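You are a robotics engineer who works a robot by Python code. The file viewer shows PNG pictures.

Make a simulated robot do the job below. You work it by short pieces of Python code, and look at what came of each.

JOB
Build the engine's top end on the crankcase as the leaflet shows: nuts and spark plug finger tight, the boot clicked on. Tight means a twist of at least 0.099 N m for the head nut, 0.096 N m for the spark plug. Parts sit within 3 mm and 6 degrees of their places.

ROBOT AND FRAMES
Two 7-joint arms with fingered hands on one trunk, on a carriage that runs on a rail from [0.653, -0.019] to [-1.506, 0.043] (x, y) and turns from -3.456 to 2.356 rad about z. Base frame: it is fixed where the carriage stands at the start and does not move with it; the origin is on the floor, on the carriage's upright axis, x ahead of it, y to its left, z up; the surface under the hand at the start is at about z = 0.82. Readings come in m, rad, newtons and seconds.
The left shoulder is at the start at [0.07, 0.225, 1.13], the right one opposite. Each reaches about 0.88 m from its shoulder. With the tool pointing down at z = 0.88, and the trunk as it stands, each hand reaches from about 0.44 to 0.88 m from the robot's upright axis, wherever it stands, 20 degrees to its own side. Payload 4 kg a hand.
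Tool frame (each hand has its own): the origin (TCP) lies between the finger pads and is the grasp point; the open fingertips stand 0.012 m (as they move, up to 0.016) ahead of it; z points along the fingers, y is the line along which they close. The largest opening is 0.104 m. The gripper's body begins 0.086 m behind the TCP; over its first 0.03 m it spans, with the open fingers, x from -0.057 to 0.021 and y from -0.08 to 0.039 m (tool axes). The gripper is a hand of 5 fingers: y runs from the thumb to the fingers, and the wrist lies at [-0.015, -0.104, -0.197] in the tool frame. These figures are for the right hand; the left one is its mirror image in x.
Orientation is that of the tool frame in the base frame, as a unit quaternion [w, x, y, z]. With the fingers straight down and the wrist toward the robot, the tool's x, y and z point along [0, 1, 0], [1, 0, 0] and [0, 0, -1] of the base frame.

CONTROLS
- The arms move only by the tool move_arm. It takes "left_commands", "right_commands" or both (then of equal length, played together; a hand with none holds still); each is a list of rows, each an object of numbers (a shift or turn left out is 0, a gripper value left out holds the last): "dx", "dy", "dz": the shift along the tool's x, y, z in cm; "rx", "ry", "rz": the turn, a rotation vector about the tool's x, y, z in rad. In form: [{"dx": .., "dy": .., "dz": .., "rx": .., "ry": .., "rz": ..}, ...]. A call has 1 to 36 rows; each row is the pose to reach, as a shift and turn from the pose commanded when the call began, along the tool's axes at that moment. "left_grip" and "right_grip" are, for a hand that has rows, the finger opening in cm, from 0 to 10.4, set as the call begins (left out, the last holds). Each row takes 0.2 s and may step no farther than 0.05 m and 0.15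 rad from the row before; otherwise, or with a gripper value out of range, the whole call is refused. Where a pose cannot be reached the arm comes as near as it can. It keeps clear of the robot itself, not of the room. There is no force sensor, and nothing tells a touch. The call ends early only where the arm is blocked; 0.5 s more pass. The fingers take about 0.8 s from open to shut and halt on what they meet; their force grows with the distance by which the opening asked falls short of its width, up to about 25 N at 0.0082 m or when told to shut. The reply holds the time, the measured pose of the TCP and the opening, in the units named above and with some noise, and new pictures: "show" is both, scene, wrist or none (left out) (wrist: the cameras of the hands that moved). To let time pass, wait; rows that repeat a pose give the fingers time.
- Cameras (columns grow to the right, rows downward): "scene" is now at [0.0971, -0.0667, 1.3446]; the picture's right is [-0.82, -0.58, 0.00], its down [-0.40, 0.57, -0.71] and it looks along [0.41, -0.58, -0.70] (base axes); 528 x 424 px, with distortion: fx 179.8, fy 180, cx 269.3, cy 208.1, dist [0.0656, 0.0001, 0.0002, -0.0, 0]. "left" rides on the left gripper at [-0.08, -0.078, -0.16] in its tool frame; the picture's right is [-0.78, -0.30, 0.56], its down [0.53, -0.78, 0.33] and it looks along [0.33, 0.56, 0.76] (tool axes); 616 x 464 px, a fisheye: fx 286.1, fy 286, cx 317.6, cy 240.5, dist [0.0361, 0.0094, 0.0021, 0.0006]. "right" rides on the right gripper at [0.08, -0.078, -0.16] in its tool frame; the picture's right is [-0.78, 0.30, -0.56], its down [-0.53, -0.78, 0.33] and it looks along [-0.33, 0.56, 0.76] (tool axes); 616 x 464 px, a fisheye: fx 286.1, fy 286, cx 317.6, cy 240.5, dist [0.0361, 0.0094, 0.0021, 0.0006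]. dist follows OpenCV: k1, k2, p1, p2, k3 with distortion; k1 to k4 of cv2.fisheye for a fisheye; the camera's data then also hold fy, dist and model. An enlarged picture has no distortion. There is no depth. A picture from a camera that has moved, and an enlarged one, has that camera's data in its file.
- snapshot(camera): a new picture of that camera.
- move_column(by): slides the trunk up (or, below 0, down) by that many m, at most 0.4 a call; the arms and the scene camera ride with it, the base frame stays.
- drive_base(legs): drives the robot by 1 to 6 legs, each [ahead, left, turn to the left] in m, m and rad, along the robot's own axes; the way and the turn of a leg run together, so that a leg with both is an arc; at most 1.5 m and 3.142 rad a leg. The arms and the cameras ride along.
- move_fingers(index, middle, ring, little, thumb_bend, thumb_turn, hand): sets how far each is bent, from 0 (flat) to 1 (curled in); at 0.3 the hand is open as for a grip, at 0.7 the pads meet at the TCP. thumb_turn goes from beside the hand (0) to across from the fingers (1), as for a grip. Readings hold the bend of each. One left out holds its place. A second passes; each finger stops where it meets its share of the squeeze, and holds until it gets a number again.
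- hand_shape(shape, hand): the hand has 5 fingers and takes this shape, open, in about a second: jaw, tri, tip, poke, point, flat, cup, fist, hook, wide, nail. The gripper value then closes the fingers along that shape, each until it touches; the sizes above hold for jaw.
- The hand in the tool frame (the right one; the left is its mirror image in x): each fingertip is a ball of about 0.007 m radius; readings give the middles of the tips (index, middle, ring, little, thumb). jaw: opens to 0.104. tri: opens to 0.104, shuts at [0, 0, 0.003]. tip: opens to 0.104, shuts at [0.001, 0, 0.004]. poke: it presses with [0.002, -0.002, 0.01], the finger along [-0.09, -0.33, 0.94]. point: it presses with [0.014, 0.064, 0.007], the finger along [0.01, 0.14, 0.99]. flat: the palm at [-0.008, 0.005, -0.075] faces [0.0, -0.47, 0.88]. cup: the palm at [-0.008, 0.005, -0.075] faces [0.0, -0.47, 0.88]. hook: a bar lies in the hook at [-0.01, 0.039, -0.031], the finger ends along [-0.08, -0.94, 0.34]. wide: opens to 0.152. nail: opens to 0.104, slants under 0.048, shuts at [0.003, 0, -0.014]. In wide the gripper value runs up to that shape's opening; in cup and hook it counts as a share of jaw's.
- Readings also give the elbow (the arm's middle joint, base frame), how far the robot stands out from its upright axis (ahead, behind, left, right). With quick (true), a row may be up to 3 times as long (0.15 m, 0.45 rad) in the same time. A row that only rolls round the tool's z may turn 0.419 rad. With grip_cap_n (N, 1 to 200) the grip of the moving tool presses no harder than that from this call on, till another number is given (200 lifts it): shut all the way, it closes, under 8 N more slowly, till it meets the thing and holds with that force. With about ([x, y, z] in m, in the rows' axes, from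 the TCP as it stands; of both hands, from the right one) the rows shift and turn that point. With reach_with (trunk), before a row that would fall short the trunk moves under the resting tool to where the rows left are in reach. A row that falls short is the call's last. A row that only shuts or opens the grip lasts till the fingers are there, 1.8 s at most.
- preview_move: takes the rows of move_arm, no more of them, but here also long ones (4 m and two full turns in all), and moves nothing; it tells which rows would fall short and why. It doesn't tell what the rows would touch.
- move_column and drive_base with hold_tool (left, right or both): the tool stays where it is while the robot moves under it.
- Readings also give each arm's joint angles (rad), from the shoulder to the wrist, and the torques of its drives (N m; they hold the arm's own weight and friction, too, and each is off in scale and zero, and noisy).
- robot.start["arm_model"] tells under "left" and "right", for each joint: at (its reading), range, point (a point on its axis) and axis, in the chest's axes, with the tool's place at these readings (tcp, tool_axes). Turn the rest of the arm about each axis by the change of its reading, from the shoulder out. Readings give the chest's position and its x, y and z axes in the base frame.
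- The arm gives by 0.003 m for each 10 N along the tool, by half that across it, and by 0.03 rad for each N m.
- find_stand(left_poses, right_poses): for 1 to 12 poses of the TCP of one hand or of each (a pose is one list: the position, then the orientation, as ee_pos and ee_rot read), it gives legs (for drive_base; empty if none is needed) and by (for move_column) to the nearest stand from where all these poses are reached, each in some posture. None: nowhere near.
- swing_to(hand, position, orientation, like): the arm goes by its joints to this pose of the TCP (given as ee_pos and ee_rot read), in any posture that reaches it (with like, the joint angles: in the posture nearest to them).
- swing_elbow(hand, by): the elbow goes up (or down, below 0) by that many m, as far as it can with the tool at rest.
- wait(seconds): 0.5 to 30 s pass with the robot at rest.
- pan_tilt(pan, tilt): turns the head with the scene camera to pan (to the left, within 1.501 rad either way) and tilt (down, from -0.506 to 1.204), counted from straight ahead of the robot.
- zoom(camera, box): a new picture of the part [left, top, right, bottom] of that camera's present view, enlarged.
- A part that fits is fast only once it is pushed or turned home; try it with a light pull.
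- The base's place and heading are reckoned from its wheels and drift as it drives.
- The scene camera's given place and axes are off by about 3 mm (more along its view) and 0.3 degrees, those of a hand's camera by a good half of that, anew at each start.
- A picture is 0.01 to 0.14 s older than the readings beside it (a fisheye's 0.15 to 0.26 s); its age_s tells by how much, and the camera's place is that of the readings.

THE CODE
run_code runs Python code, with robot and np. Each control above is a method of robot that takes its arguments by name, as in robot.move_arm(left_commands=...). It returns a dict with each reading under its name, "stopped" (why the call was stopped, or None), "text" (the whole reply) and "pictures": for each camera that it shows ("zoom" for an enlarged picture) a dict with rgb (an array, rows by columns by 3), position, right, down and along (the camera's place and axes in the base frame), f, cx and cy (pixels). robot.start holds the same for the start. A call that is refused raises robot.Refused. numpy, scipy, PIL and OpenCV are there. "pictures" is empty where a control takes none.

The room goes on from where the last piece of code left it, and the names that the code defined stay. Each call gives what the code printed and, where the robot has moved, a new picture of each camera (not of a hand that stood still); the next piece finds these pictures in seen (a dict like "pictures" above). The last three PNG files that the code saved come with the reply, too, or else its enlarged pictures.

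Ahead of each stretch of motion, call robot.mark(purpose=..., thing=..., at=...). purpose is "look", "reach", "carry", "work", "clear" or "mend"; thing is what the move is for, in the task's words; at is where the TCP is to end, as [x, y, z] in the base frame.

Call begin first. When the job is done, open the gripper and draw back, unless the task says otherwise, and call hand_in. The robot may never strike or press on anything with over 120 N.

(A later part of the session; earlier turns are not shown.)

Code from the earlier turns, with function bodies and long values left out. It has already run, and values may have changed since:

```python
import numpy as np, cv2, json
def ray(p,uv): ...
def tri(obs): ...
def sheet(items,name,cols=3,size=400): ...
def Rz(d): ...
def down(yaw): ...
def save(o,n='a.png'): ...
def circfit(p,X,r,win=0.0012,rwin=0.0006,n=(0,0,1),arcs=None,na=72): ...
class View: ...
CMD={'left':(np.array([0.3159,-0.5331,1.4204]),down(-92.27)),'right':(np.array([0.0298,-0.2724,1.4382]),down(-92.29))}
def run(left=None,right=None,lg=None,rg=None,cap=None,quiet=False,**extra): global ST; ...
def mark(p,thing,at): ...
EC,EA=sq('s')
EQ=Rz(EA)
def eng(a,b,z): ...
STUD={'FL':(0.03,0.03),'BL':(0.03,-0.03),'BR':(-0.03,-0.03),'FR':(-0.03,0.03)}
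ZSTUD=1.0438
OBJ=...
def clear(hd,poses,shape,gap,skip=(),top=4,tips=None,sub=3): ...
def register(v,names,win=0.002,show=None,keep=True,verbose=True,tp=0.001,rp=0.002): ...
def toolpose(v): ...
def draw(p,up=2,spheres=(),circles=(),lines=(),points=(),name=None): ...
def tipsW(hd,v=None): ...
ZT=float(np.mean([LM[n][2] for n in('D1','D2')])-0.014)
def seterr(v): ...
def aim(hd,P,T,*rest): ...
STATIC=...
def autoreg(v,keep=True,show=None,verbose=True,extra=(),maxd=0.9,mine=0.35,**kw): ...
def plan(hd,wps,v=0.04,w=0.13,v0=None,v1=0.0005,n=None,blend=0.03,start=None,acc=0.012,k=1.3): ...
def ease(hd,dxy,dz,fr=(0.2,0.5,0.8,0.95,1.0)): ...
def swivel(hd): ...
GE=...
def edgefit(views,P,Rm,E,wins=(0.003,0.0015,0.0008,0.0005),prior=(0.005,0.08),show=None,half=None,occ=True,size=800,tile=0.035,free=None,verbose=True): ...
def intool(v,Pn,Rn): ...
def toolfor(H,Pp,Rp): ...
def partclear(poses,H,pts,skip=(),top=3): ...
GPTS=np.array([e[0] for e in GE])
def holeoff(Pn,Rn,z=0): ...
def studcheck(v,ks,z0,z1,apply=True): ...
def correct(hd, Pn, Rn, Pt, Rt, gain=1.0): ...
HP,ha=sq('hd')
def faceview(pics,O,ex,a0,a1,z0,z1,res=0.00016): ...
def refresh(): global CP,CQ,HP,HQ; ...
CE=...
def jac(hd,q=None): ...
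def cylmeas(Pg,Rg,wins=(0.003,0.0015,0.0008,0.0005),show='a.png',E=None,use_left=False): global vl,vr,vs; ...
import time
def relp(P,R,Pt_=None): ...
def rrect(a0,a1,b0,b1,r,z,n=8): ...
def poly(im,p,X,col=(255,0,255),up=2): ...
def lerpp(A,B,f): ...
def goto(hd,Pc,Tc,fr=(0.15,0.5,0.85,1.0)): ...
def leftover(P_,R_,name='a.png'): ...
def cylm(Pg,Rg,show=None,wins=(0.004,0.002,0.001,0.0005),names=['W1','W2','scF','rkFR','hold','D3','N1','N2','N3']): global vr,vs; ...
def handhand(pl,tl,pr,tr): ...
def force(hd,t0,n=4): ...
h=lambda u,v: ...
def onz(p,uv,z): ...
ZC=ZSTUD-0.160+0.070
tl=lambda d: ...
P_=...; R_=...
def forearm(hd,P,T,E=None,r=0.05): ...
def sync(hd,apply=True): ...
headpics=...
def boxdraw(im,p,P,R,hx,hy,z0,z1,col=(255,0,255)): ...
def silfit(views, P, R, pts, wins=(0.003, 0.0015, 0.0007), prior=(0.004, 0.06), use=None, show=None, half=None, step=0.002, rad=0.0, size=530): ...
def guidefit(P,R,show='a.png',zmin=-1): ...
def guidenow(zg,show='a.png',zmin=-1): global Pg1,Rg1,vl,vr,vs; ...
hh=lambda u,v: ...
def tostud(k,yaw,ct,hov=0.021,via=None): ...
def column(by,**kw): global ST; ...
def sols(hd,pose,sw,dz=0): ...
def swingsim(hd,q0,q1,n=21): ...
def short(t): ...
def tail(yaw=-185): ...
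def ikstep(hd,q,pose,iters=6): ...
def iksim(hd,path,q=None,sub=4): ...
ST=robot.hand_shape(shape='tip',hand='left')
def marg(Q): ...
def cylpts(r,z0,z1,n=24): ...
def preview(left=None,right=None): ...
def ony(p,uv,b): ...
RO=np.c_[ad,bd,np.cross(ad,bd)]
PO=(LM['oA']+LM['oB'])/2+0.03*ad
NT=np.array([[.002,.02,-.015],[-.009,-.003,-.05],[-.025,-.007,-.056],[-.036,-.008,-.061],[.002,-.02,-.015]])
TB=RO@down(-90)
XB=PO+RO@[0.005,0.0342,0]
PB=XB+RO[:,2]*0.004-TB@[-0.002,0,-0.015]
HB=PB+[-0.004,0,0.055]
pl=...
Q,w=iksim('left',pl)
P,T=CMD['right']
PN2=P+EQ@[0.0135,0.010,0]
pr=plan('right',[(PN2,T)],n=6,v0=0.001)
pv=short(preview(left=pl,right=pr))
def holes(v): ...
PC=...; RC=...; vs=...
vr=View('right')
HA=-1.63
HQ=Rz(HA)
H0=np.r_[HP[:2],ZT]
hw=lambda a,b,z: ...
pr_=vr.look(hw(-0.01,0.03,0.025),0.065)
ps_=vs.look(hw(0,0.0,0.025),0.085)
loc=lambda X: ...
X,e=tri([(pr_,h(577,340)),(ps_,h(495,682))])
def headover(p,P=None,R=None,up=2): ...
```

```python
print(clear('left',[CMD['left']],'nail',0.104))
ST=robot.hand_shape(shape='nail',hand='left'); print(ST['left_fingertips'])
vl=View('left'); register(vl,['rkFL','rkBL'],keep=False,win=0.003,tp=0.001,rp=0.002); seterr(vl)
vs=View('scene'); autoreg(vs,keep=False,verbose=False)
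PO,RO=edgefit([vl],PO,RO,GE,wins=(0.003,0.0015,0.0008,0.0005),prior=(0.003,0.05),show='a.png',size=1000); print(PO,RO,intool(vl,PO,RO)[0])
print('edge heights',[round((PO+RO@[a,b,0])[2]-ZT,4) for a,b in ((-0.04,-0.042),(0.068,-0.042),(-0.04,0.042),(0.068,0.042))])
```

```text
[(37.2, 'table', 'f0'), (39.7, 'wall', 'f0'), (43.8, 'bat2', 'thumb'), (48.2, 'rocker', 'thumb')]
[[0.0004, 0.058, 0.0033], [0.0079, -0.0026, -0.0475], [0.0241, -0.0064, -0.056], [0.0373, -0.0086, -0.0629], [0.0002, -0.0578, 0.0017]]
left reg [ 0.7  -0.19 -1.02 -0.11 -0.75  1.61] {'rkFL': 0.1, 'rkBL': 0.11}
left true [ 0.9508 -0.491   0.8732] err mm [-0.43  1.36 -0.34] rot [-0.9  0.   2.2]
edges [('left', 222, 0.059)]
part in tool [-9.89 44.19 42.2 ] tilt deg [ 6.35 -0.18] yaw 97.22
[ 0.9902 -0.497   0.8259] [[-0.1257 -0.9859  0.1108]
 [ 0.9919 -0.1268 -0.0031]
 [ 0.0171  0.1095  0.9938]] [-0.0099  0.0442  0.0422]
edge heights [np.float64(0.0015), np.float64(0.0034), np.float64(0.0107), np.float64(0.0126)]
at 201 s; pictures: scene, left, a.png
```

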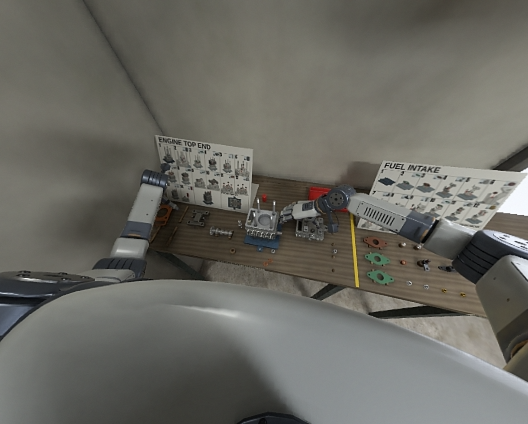

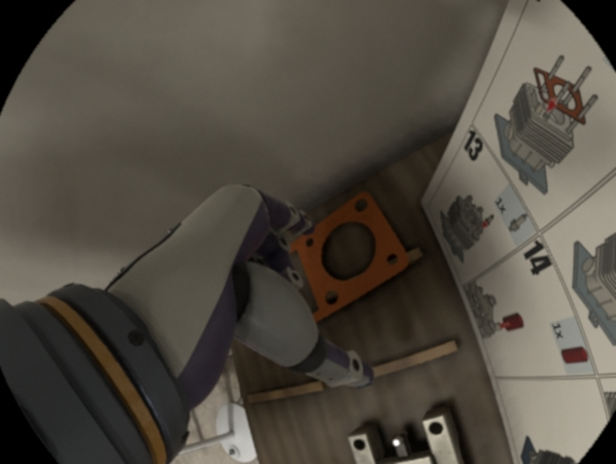

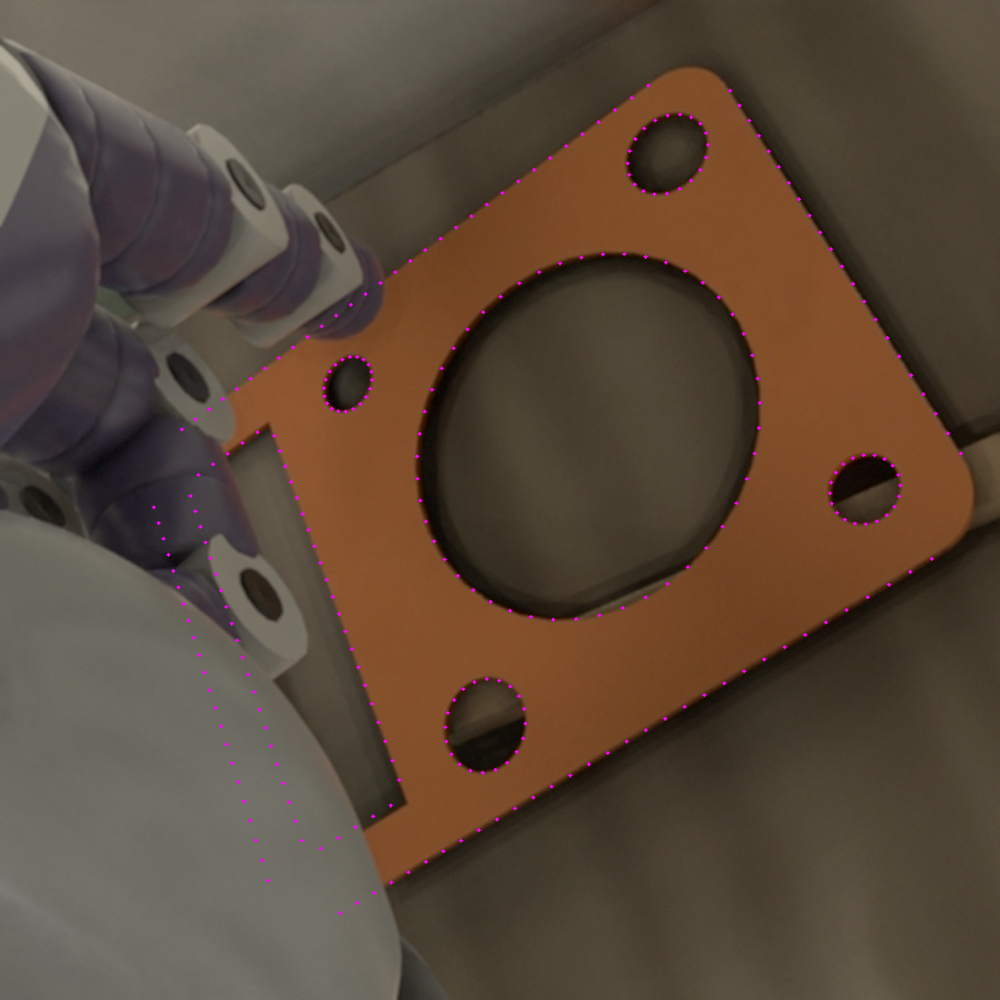

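```python
TB=RO@down(-90); XB=PO+RO@[0.005,0.0342,0]; PB=XB+RO[:,2]*0.0047-TB@[-0.002,0,-0.015]
pl=plan('left',[aim('left',PB+RO[:,2]*0.025,TB,0.02),aim('left',PB,TB)],v=0.015,v0=0.003,acc=0.005)
TH=down(HA); PHg=hw(0.0005,0,0.017); P,T=CMD['right']
pr=plan('right',[(P+[-0.025,0,0.002],T,0.02),(PHg+[0,0,0.075],TH)],n=len(pl),v0=0.002)
print(len(pl),short(preview(left=pl,right=pr)),clear('right',pr[1:],'wide',0.135))
mark('reach','head gasket',PB)
run(left=pl+pl[-1:],right=pr,lg=2.6)
print(ST['left_fingertips'])
vl=View('left'); register(vl,['rkFL','rkBL'],keep=False,win=0.003,tp=0.001,rp=0.002); seterr(vl)
P_,R_=edgefit([vl],PO,RO,GE,wins=(0.002,0.001,0.0005),prior=(0.003,0.03),show='a.png',size=1000); Hq=intool(vl,P_,R_); print((P_-PO)*1000)
print(np.round((tipsW('left',vl)[[0,4]]-P_)@R_*1000,1))
```

```text
7 every row is in reach [(26.2, 'cylinder', 'f0'), (38.7, 'cyltop', 'f1'), (40.2, 'headtop', 'f1'), (42.6, 'studBR', 'f0')]
t 205.1
left at [ 0.9539 -0.4962  0.8176] err mm [-1.  -0.4 -2.3] rot mrad [1.5 1.4 1.3] gap 0.0255 q [0.265, 0.504, 0.075, 1.084, -0.073, -1.408, 1.518] elbow [0.7832, -0.1928, 1.0848] chest z 1.3673
right at [ 0.285  -0.5163  0.9103] err mm [ 1.2  1.4 -0.8] rot mrad [-2.8  2.9  0.2] gap 0.1351 q [0.946, 0.637, -1.405, 1.433, 1.665, -0.88, -1.037] elbow [-0.0214, -0.2993, 1.2019] chest z 1.3673
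  > left joints allow a turn about the tool's z of: [1.396, -0.698]
  > right joints allow a turn about the tool's z of: [2.793, -2.269]
[[-0.0017, 0.0198, -0.014], [0.0088, -0.004, -0.0467], [0.0252, -0.0068, -0.0555], [0.0373, -0.0086, -0.0629], [-0.0017, -0.0196, -0.0153]]
Traceback (most recent call last):
  File "code160", line 10, in <module>
    vl=View('left'); register(vl,['rkFL','rkBL'],keep=False,win=0.003,tp=0.001,rp=0.002); seterr(vl)
                     ~~~~~~~~^^^^^^^^^^^^^^^^^^^^^^^^^^^^^^^^^^^^^^^^^^^^^^^^^^^^^^^^^^^
  File "code25", line 18, in register
    s=least_squares(res,np.zeros(6),loss='soft_l1',f_scale=1.5,x_scale=0.001); v.o=v.o0+s.x[:3]; v.R=Rot.from_rotvec(s.x[3:]).as_matrix()@v.R0
  File "code25", line 17, in res
    return e if raw_ else np.r_[np.concatenate(e),x[:3]/tp,x[3:]/rp]
                                ~~~~~~~~~~~~~~^^^
ValueError: need at least one array to concatenate
at 205 s; pictures: scene, right, left
```

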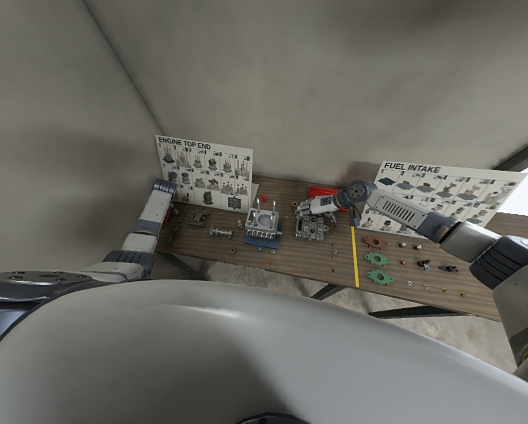

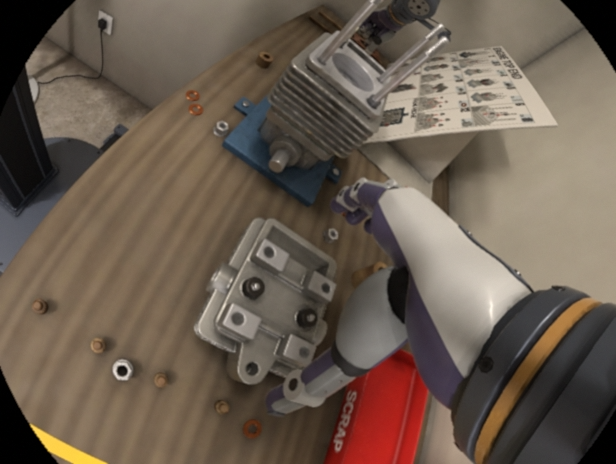

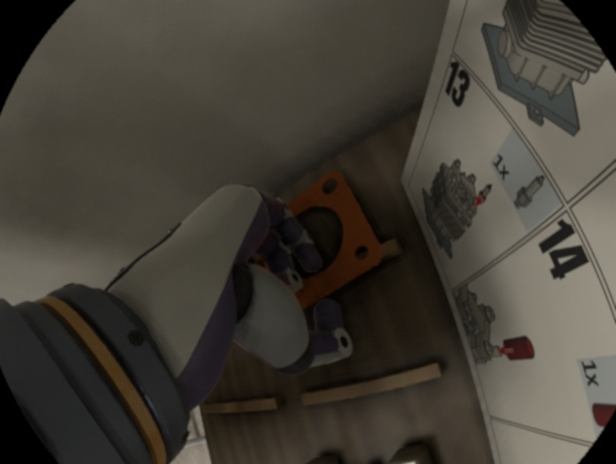

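```python
vl=View('left')
P_,R_=edgefit([vl],PO,RO,GE,wins=(0.003,0.002,0.001,0.0005),prior=(0.003,0.03),show='a.png',size=1000); Hq=intool(vl,P_,R_); print((P_-PO)*1000)
print(np.round((tipsW('left',vl)[[0,4]]-P_)@R_*1000,1))
im=vl.look(XB,0.028)['rgb']; save(np.clip(im.astype(float)*2.0,0,255).astype(np.uint8),'b.png')
```

```text
edges [('left', 118, 0.071)]
part in tool [ -5.84  33.83 -12.61] tilt deg [ 6.23 -0.07] yaw 97.06
[ 0.5662 -0.3898  0.3418]
[[ 4.1 14.   1.5]
 [ 4.  53.4  3. ]]
at 205 s; pictures: a.png, b.png
```

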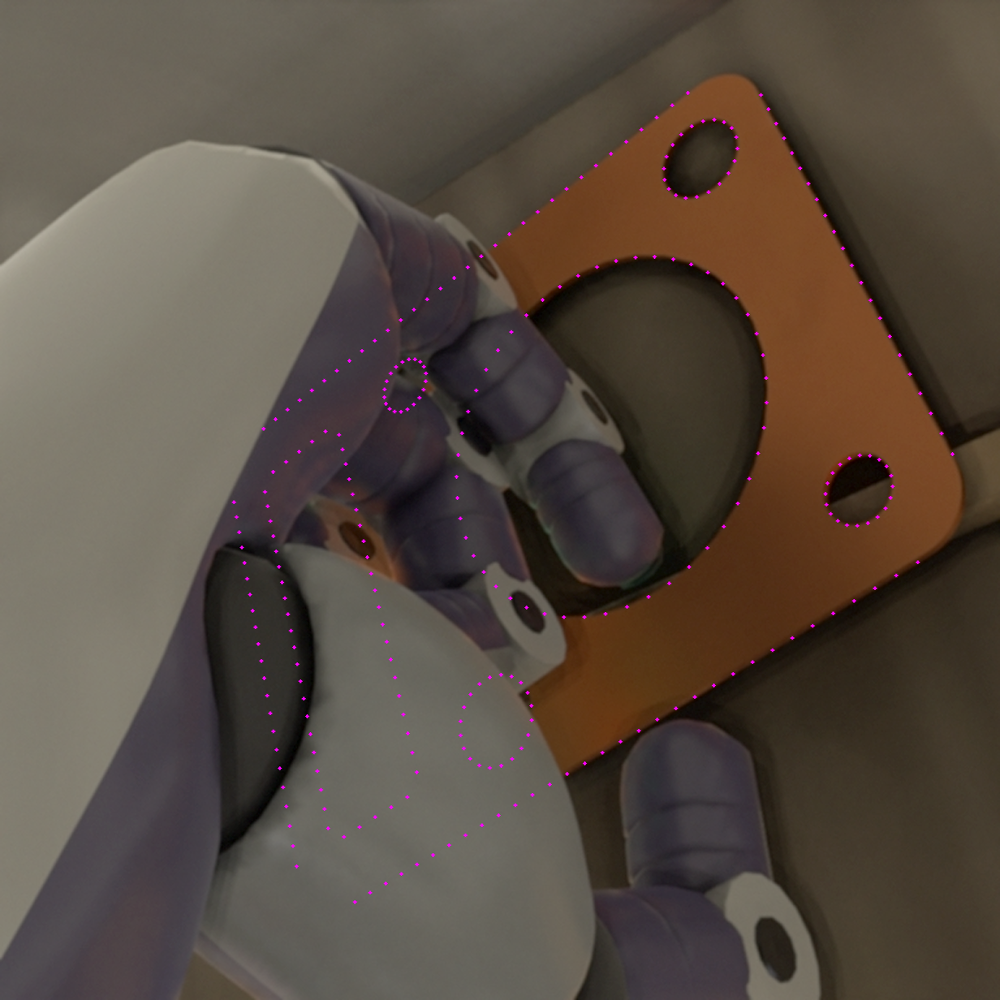

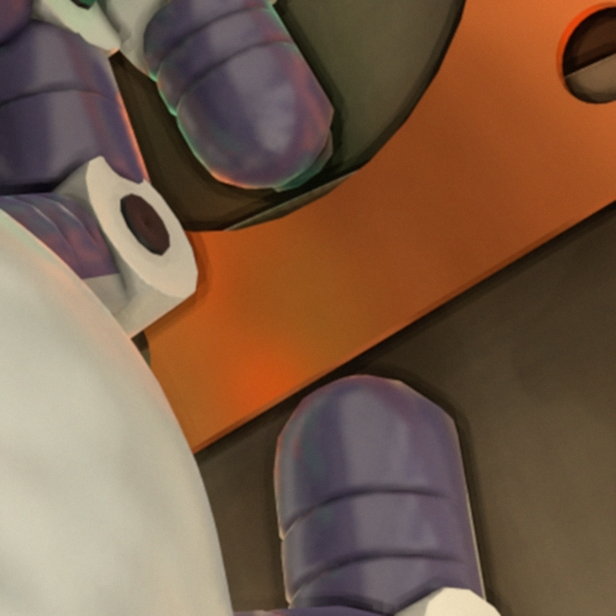

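```python
P,T=CMD['left']
run(left=[(P+[0,0,0.0012],T)],lg=0,cap=6)
print(ST['left_fingertips'])
vl=View('left'); P1,R1=edgefit([vl],P_,R_,GE,wins=(0.003,0.002,0.001,0.0005),prior=(0.003,0.03),show='a.png',size=800); Hq=intool(vl,P1,R1); print((P1-P_)*1000)
print(np.round((tipsW('left',vl)[[0,4]]-P1)@R1*1000,1))
```

```text
t 205.9
left at [ 0.9541 -0.4961  0.8203] err mm [-0.8 -0.3 -0.8] rot mrad [1.5 1.4 1.3] gap 0.016 q [0.262, 0.506, 0.079, 1.094, -0.072, -1.415, 1.517] elbow [0.7824, -0.1942, 1.0875] chest z 1.3684
  > left joints allow a turn about the tool's z of: [1.396, -0.873]
[[-0.0036, 0.015, -0.0126], [0.0088, -0.004, -0.0467], [0.0252, -0.0068, -0.0555], [0.0373, -0.0086, -0.0629], [-0.0034, -0.0148, -0.0156]]
edges [('left', 113, 0.067)]
part in tool [-5.98 33.97 -9.9 ] tilt deg [ 6.11 -0.12] yaw 97.1
[-0.391   0.7099  0.1095]
[[ 2.3 19.   2.8]
 [ 2.5 48.7  6.1]]
at 206 s; pictures: scene, left, a.png
```

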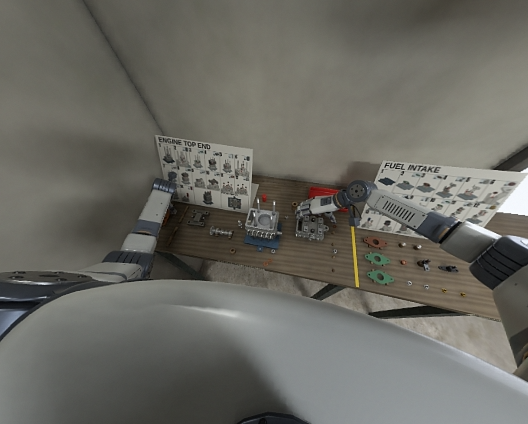

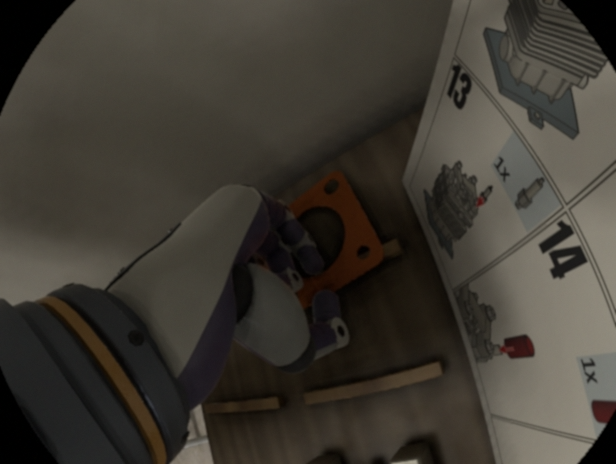

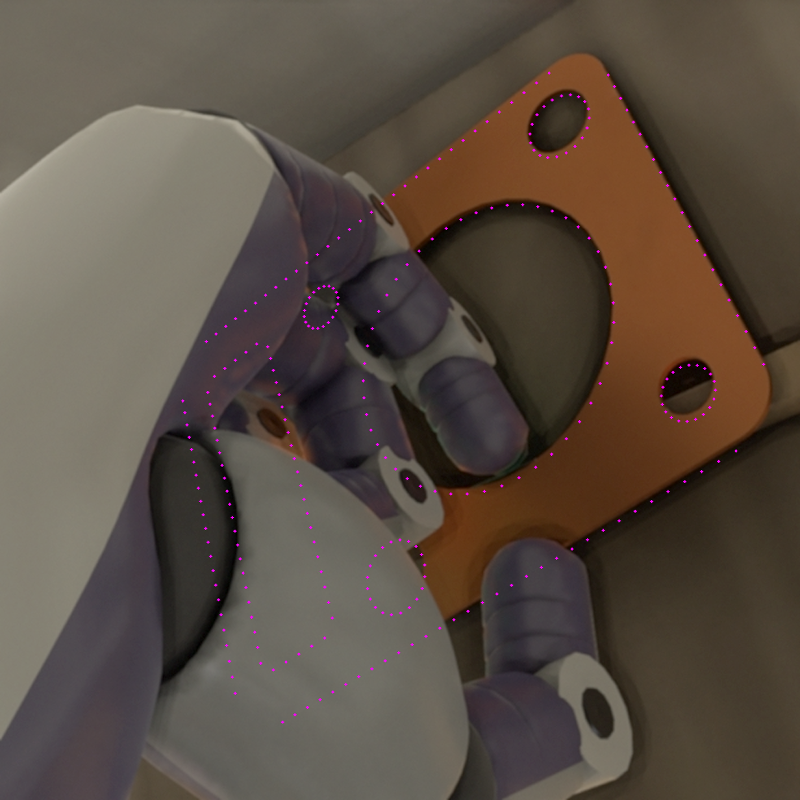

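```python
time.sleep(1.0)
vl=View('left'); P1,R1=edgefit([vl],P_,R_,GE,wins=(0.003,0.002,0.001,0.0005),prior=(0.003,0.05),show='a.png',size=800); Hq=intool(vl,P1,R1); print((P1-P_)*1000)
im=vl.look(XB,0.022)['rgb']; save(np.clip(im.astype(float)*2.0,0,255).astype(np.uint8),'b.png')
```

```text
edges [('left', 116, 0.051)]
part in tool [ -6.12  35.66 -10.11] tilt deg [ 6.09 -0.04] yaw 97.44
[1.4342 0.7454 0.5851]
at 206 s; pictures: a.png, b.png
```

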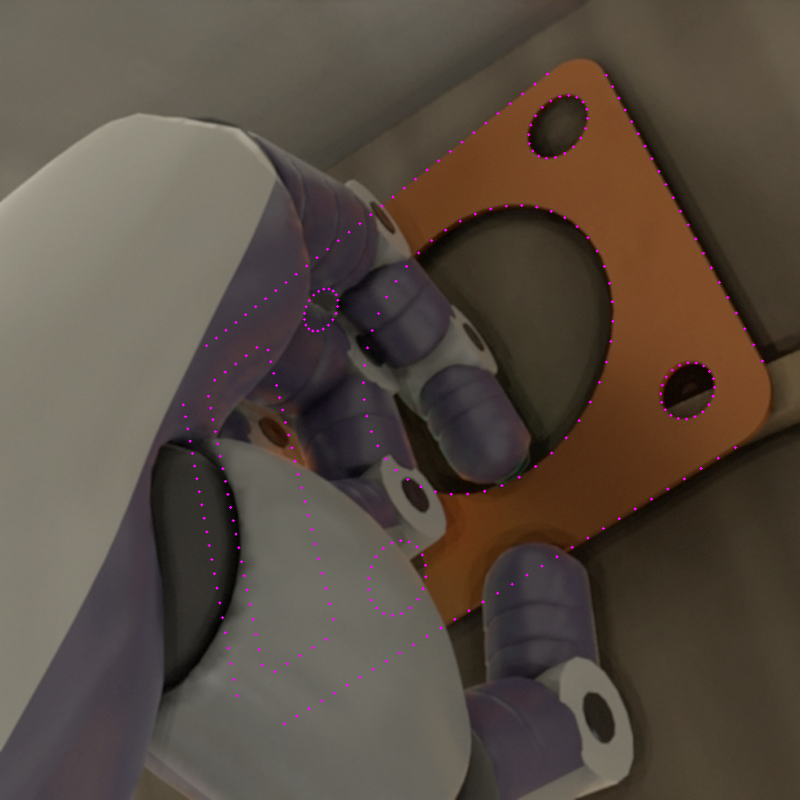

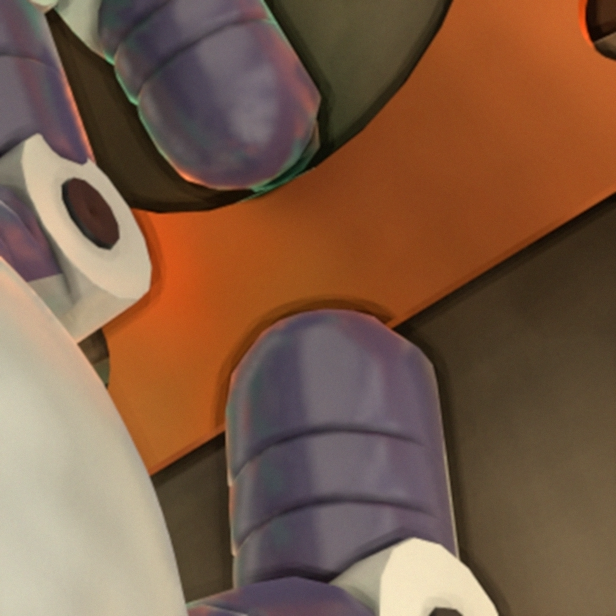

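```python
P,T=CMD['left']
mark('carry','head gasket',eng(0.005,0.034,ZSTUD-0.02))
run(left=[(P,T),(P,T)]+[(P+[0,0,z],T) for z in (0.002,0.006,0.012,0.016,0.016)])
print(ST['left_fingertips'])
vl=View('left'); Pq,Tq=toolpose(vl)
P1,R1=edgefit([vl],Pq+Tq@Hq[0],Tq@Hq[1],GE,wins=(0.005,0.003,0.002,0.001,0.0005),prior=(0.004,0.08),show='a.png',size=800); Hq2=intool(vl,P1,R1); print((P1-P_)*1000)
print(np.round((tipsW('left',vl)[[0,4]]-P1)@R1*1000,1))
```

```text
t 208.1
left at [ 0.9539 -0.4962  0.8383] err mm [-1.  -0.4  1.2] rot mrad [1.3 4.2 1.3] gap 0.0117 q [0.246, 0.517, 0.093, 1.161, -0.061, -1.47, 1.501] elbow [0.7865, -0.1866, 1.088] chest z 1.3668
  > left joints allow a turn about the tool's z of: [2.443, -0.873]
[[-0.0032, 0.0141, -0.0142], [0.0091, -0.003, -0.0536], [0.0254, -0.006, -0.062], [0.0367, -0.0071, -0.0677], [-0.0015, -0.0107, -0.0153]]
edges [('left', 118, 0.064)]
part in tool [-6.52 35.82 -6.64] tilt deg [11.34 -0.01] yaw 96.56
[ 0.9703  0.5401 13.5286]
[[ 3.2 22.3  5.7]
 [ 4.6 47.1  4.7]]
at 208 s; pictures: scene, left, a.png
```

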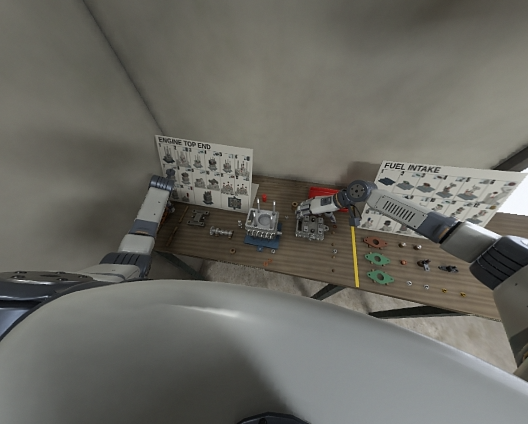

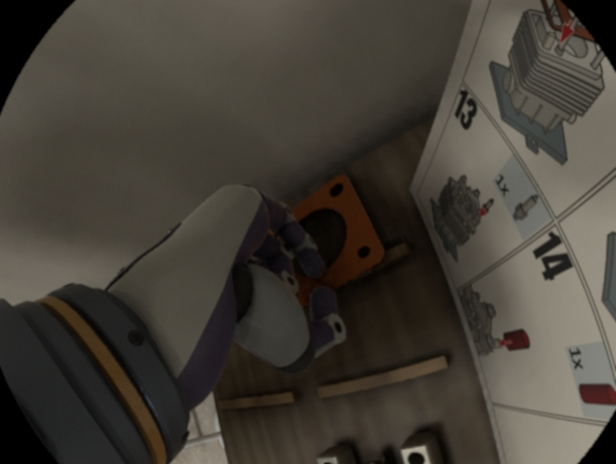

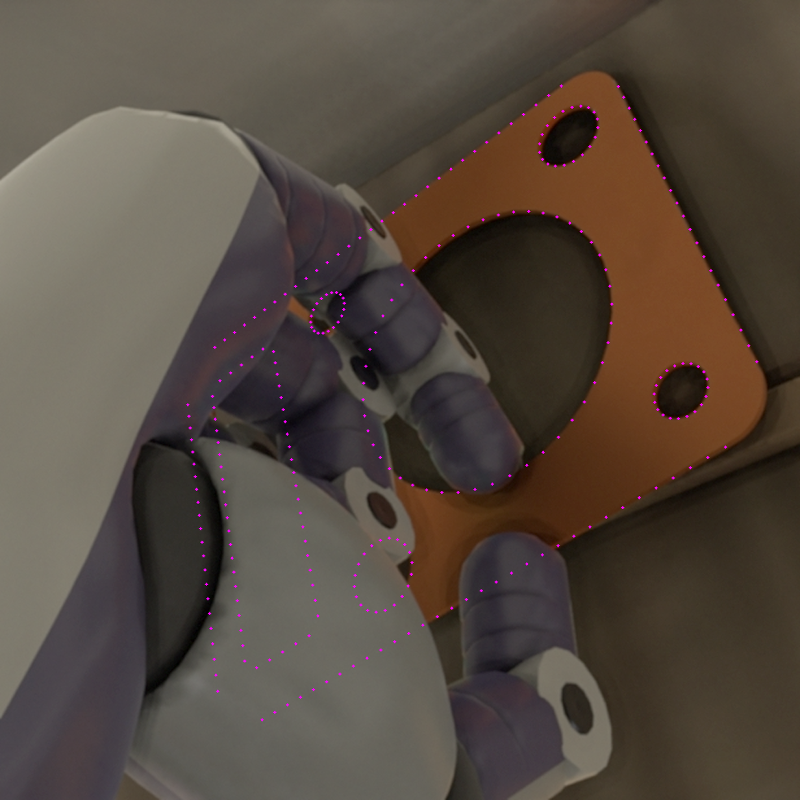

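```python
P,T=CMD['left']; Pe,Te=toolfor(Hq2,eng(0,0,ZSTUD+0.014),Rz(EA)); Pe=Pe-[0,0.0005,0]
path=plan('left',[(P+[-0.005,0.003,0.06],T,0.04),(np.array([0.80,-0.45,1.03]),lerpp((P,T),(Pe,Te),0.5)[1],0.1),(Pe+[0.10,0,0.018],Te,0.05),(Pe,Te)],v=0.04,w=0.12,v0=0.003,acc=0.009)
Q,w=iksim('left',path+[(Pe-[0,0,0.04],Te)]); print(len(path),w,np.round(Q[-2],2),marg(Q),Q[:,1].max())
pc=partclear(path,Hq2,GPTS,top=5); print(pc,clear('left',path[1:],'nail',0.012,tips=NT*[1,0.6,1])); pv=short(preview(left=path)); print(pv)
if 'every row' in pv and pc[0][0]>8:
    run(left=path+path[-1:]); print(ST['left_fingertips'])
    vl=View('left'); vs=View('scene'); vr=View('right')
    sheet([draw(v.look(eng(0.01,0,ZSTUD+0.01),0.075),2) for v in (vl,vs,vr) if v.sees(eng(0.01,0,ZSTUD+0.01))],'a.png',3,600)
```

```text
23 0.0 [ 0.2   0.4  -0.7   2.4  -0.07 -1.76  0.8 ] [1.03 0.8  1.84 0.02 2.64 0.25 1.51] 0.7136131126000708
[(14.0, 'studBL'), (14.0, 'studFR'), (14.1, 'studBR'), (14.1, 'studFL'), (18.9, 'wall')] [(17.2, 'studFL', 'f0'), (30.0, 'studFR', 'f0'), (40.4, 'bat3', 'f0'), (43.9, 'studBL', 'f0')]
every row is in reach
t 212.9
left at [ 0.4916 -0.4283  1.0495] err mm [-0.5  0.5  0.9] rot mrad [ 1.4 -1.5  2.2] gap 0.0114 q [0.202, 0.4, -0.709, 2.395, -0.082, -1.759, 0.801] elbow [0.7412, -0.1745, 1.0585] chest z 1.3673
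  > left joints allow a turn about the tool's z of: [4.712, -0.698]
[[-0.0029, 0.0128, -0.0133], [0.0091, -0.003, -0.0536], [0.0254, -0.006, -0.062], [0.0369, -0.0069, -0.066], [-0.0027, -0.0114, -0.0162]]
at 213 s; pictures: scene, left, a.png
```

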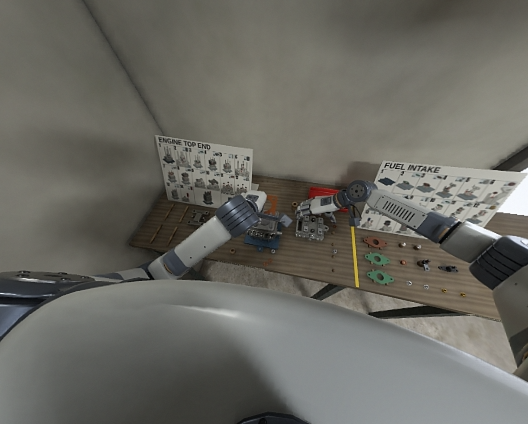

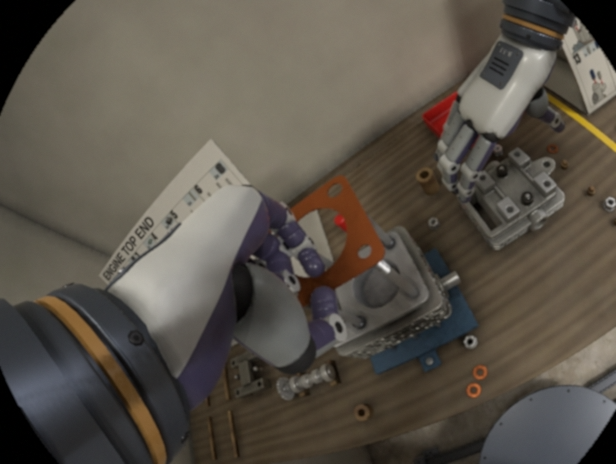

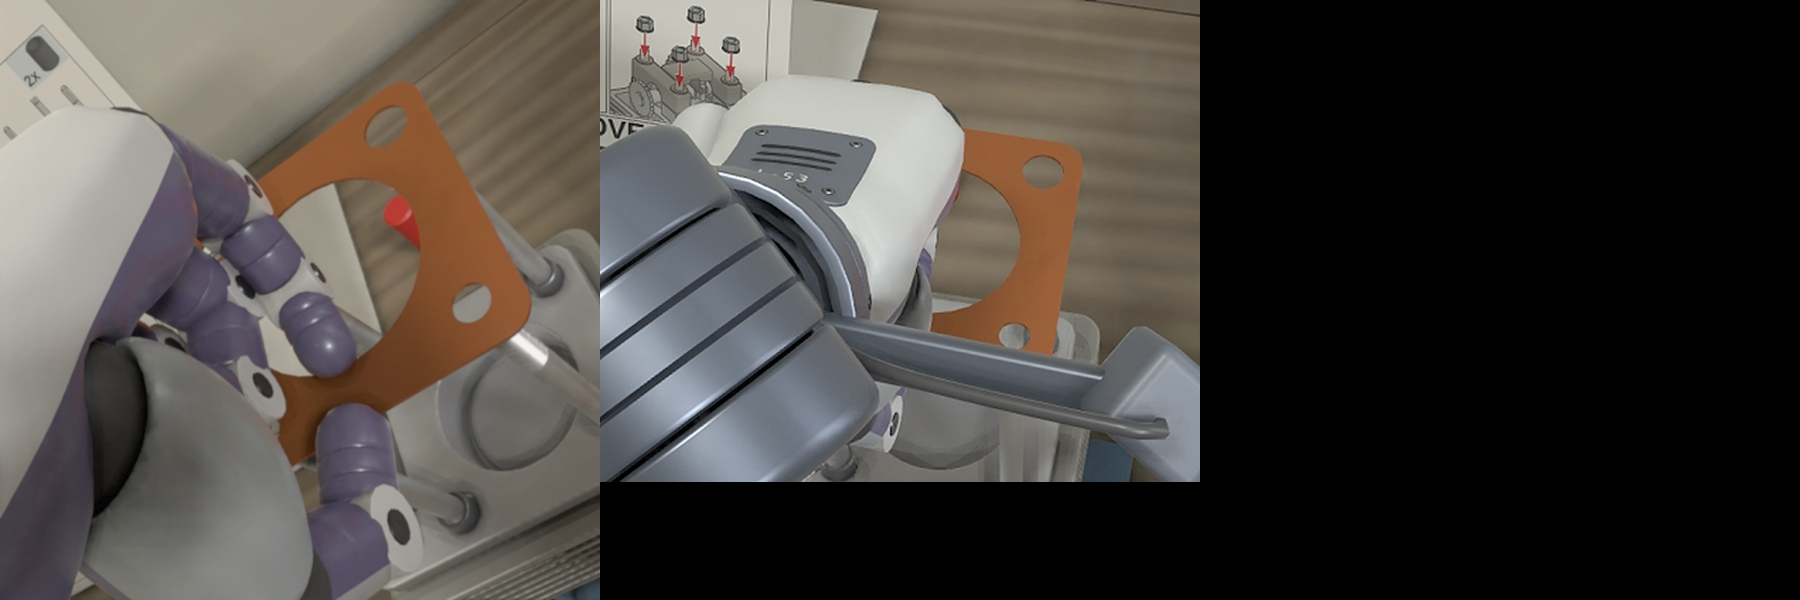

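```python
STUDLM=['sFL','sBL','sBR','sFR']
for n in STUDLM: STATIC.remove(n)
def gmeas(H,show='a.png',wins=(0.004,0.002,0.001,0.0005)):
    global vl,vs
    vl=View('left'); vs=View('scene'); P,T=toolpose(vl)
    OBJ['held']=('box',P+T@(H[0]+H[1]@[0.014,0,0]),T@H[1],np.array([0.056,0.042,0.001]))
    autoreg(vl,win=0.004,keep=False); autoreg(vs,keep=False); del OBJ['held']
    studcheck(vl,['FR','BR'],0.975,1.0,apply=False)
    P,T=seterr(vl); Pn,Rn=edgefit([vl],P+T@H[0],T@H[1],GE,wins=wins,prior=(0.004,0.1)); holeoff(Pn,Rn)
    Pn,Rn=edgefit([vl,vs],Pn,Rn,GE,show=show,wins=(0.001,0.0005)); H=intool(vl,Pn,Rn); holeoff(Pn,Rn); return Pn,Rn,H
Pn,Rn,Hq3=gmeas(Hq2)
```

```text
left reg [ 0.75 -1.99 -0.73  0.38 -2.02 -0.4 ] {'W1': 0.05, 'W2': 0.04, 'W4': 0.02, 'scF': 0.15, 'hdFL': 0.03, 'hdBR': 0.01, 'hdFR': 0.06, 'hdP': 0.05, 'rkFR': 0.08, 'rkBR': 0.17, 'rkFL': 0.04, 'hold': 0.12, 'N1': 0.07, 'N2': 0.09}
scene reg [-0.06 -0.05 -0.13  0.04 -0.02  0.02] {'W1': 0.19, 'W2': 0.2, 'W4': 0.06, 'scF': 0.17, 'hdFL': 0.09, 'hdBL': 0.08, 'hdBR': 0.15, 'hdFR': 0.07, 'hdP': 0.01, 'N1': 0.09, 'N4': 0.07}
left stud offsets {'FR': -0.08, 'BR': 0.2}
left true [ 0.492  -0.428   1.0487] err mm [-0.11  0.79  0.13] rot [ 0.5 -1.5  2.2]
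edges [('left', 112, 0.056)]
FL [-0.25  0.95 15.03]  BL [ 1.4   0.95 16.41]  BR [ 1.44 -0.77 13.61]  FR [-0.21 -0.76 12.22]  
edges [('left', 111, 0.073), ('scene', 51, 0.133)]
part in tool [-6.   35.75 -7.2 ] tilt deg [-2.63  1.17] yaw 0.16
FL [-0.34  1.22 15.41]  BL [ 1.27  1.21 16.64]  BR [ 1.32 -0.46 13.89]  FR [-0.3  -0.45 12.66]
at 213 s; pictures: a.png
```

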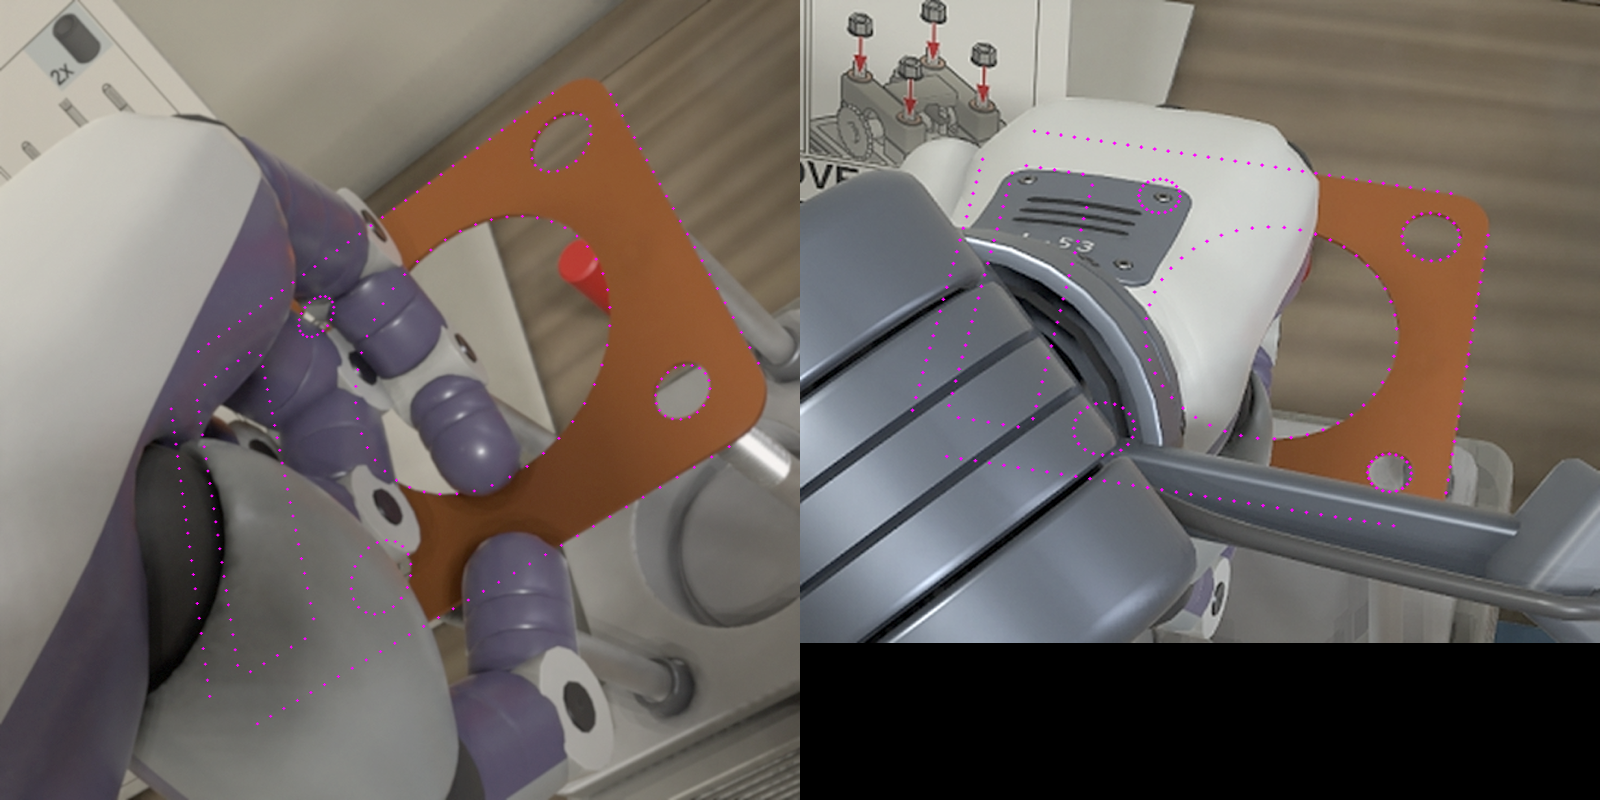

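```python
Pc,Tc=correct('left',Pn,Rn,eng(0.0001,0.0001,ZSTUD+0.0055),Rz(EA),0.9); print((Pc-CMD['left'][0])*1000)
run(left=goto('left',Pc,Tc,(0.2,0.6,0.9,1.0,1.0)))
Pn,Rn,Hq3=gmeas(Hq3,wins=(0.002,0.001,0.0005))
```

```text
[ 0.0395 -0.261  -8.7829]
t 214.1
left at [ 0.4915 -0.4301  1.0397] err mm [-0.7 -1.1 -0.1] rot mrad [2.8 2.2 0.8] gap 0.0114 q [0.171, 0.426, -0.665, 2.382, -0.009, -1.684, 0.799] elbow [0.748, -0.1649, 1.063] chest z 1.3672
  > left joints allow a turn about the tool's z of: [4.712, -0.873]
left reg [ 0.91 -0.07 -0.07 -1.11 -4.56  3.78] {'W1': 0.1, 'W2': 0.08, 'W4': 0.16, 'scF': 0.13, 'hdFL': 0.08, 'hdBR': 0.1, 'hdFR': 0.06, 'hdP': 0.01, 'rkFR': 0.1, 'hold': 0.1, 'N1': 0.04, 'N2': 0.13, 'N4': 0.23}
scene reg [ 0.02  0.11 -0.04  0.13  0.01  0.05] {'W1': 0.21, 'W2': 0.2, 'W4': 0.11, 'scF': 0.15, 'hdFL': 0.07, 'hdBL': 0.07, 'hdBR': 0.13, 'hdFR': 0.07, 'hdP': 0.01, 'N1': 0.08, 'N4': 0.02}
left stud offsets {'FR': -0.04, 'BR': 0.04}
left true [ 0.4927 -0.4291  1.04  ] err mm [ 0.5  -0.04  0.22] rot [ 3.1 -2.5  3.3]
edges [('left', 108, 0.05)]
FL [ 0.73 -1.01  5.17]  BL [ 1.   -1.02  5.18]  BR [ 0.99 -1.29  4.82]  FR [ 0.72 -1.28  4.81]  
edges [('left', 109, 0.086), ('scene', 47, 0.195)]
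part in tool [-6.01 35.69 -7.23] tilt deg [-0.04 -0.22] yaw -1.22
FL [ 0.6  -0.59  5.64]  BL [ 0.82 -0.6   5.4 ]  BR [ 0.82 -0.82  5.36]  FR [ 0.6  -0.81  5.6 ]
at 214 s; pictures: scene, left, a.png
```

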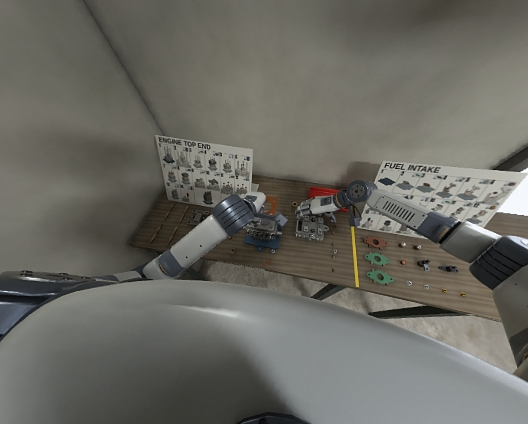

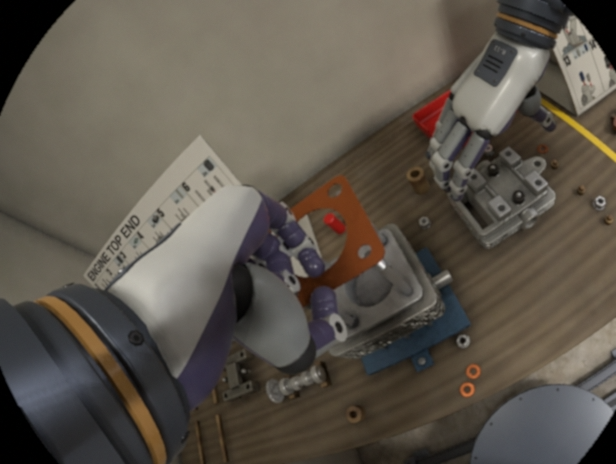

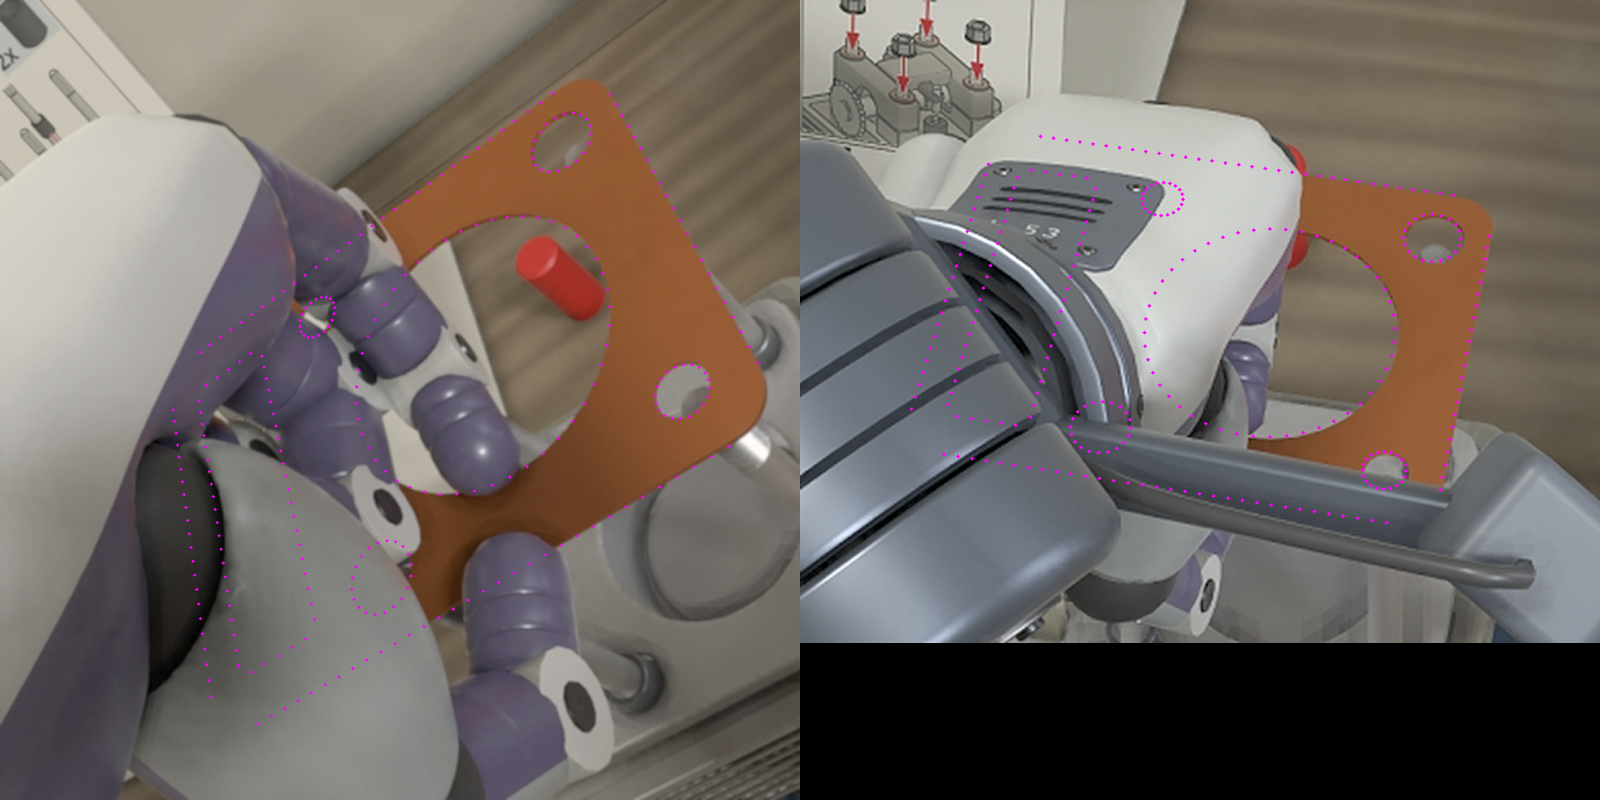

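```python
run(left=ease('left',(-0.0002,0.0004),-0.011,fr=(0.1,0.3,0.5,0.75,0.93,1.0,1.0))); print(ST['left_fingertips'])
Pn,Rn,Hq4=gmeas(Hq3,wins=(0.004,0.002,0.001,0.0005))
```

```text
t 215.8
left at [ 0.4924 -0.4287  1.0274] err mm [ 0.4 -0.1 -1.4] rot mrad [2.8 2.2 0.8] gap 0.0098 q [0.147, 0.435, -0.672, 2.367, -0.026, -1.646, 0.808] elbow [0.7514, -0.1578, 1.0597] chest z 1.3672
  > left joints allow a turn about the tool's z of: [4.712, -0.873]
[[-0.0029, 0.0134, -0.0132], [0.0091, -0.003, -0.0536], [0.0253, -0.006, -0.0619], [0.0369, -0.0069, -0.066], [-0.0027, -0.0114, -0.0162]]
left reg [ 0.02  0.33 -1.46  0.06  0.07 -0.54] {'W1': 0.02, 'W2': 0.04, 'W4': 0.14, 'scF': 0.18, 'hdFL': 0.04, 'hdBR': 0.05, 'hdFR': 0.03, 'hdP': 0.04, 'hold': 0.08, 'N1': 0.03, 'N2': 0.04, 'N4': 0.06}
scene reg [ 0.04 -0.01 -0.11  0.07 -0.07  0.01] {'W1': 0.21, 'W2': 0.17, 'W4': 0.09, 'scF': 0.15, 'hdFL': 0.08, 'hdBL': 0.06, 'hdBR': 0.13, 'hdFR': 0.06, 'hdP': 0.03, 'N1': 0.07, 'N4': 0.03}
left stud offsets {'FR': 0.2, 'BR': 0.88}
left true [ 0.4916 -0.428   1.0281] err mm [-0.38  0.67 -0.75] rot [4.3 0.3 0.5]
edges [('left', 102, 0.082)]
FL [  0.6   -5.55 -13.84]  BL [  0.04  -5.48 -11.26]  BR [  0.16  -5.07 -14.79]  FR [  0.72  -5.14 -17.37]  
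edges [('left', 101, 0.129), ('scene', 40, 0.142)]
part in tool [-4.35 41.77  2.24] tilt deg [-2.98  3.2 ] yaw -1.99
FL [  0.85  -6.63 -15.63]  BL [  0.09  -6.52 -12.4 ]  BR [  0.2   -5.94 -15.64]  FR [  0.95  -6.05 -18.87]
at 216 s; pictures: scene, left, a.png
```

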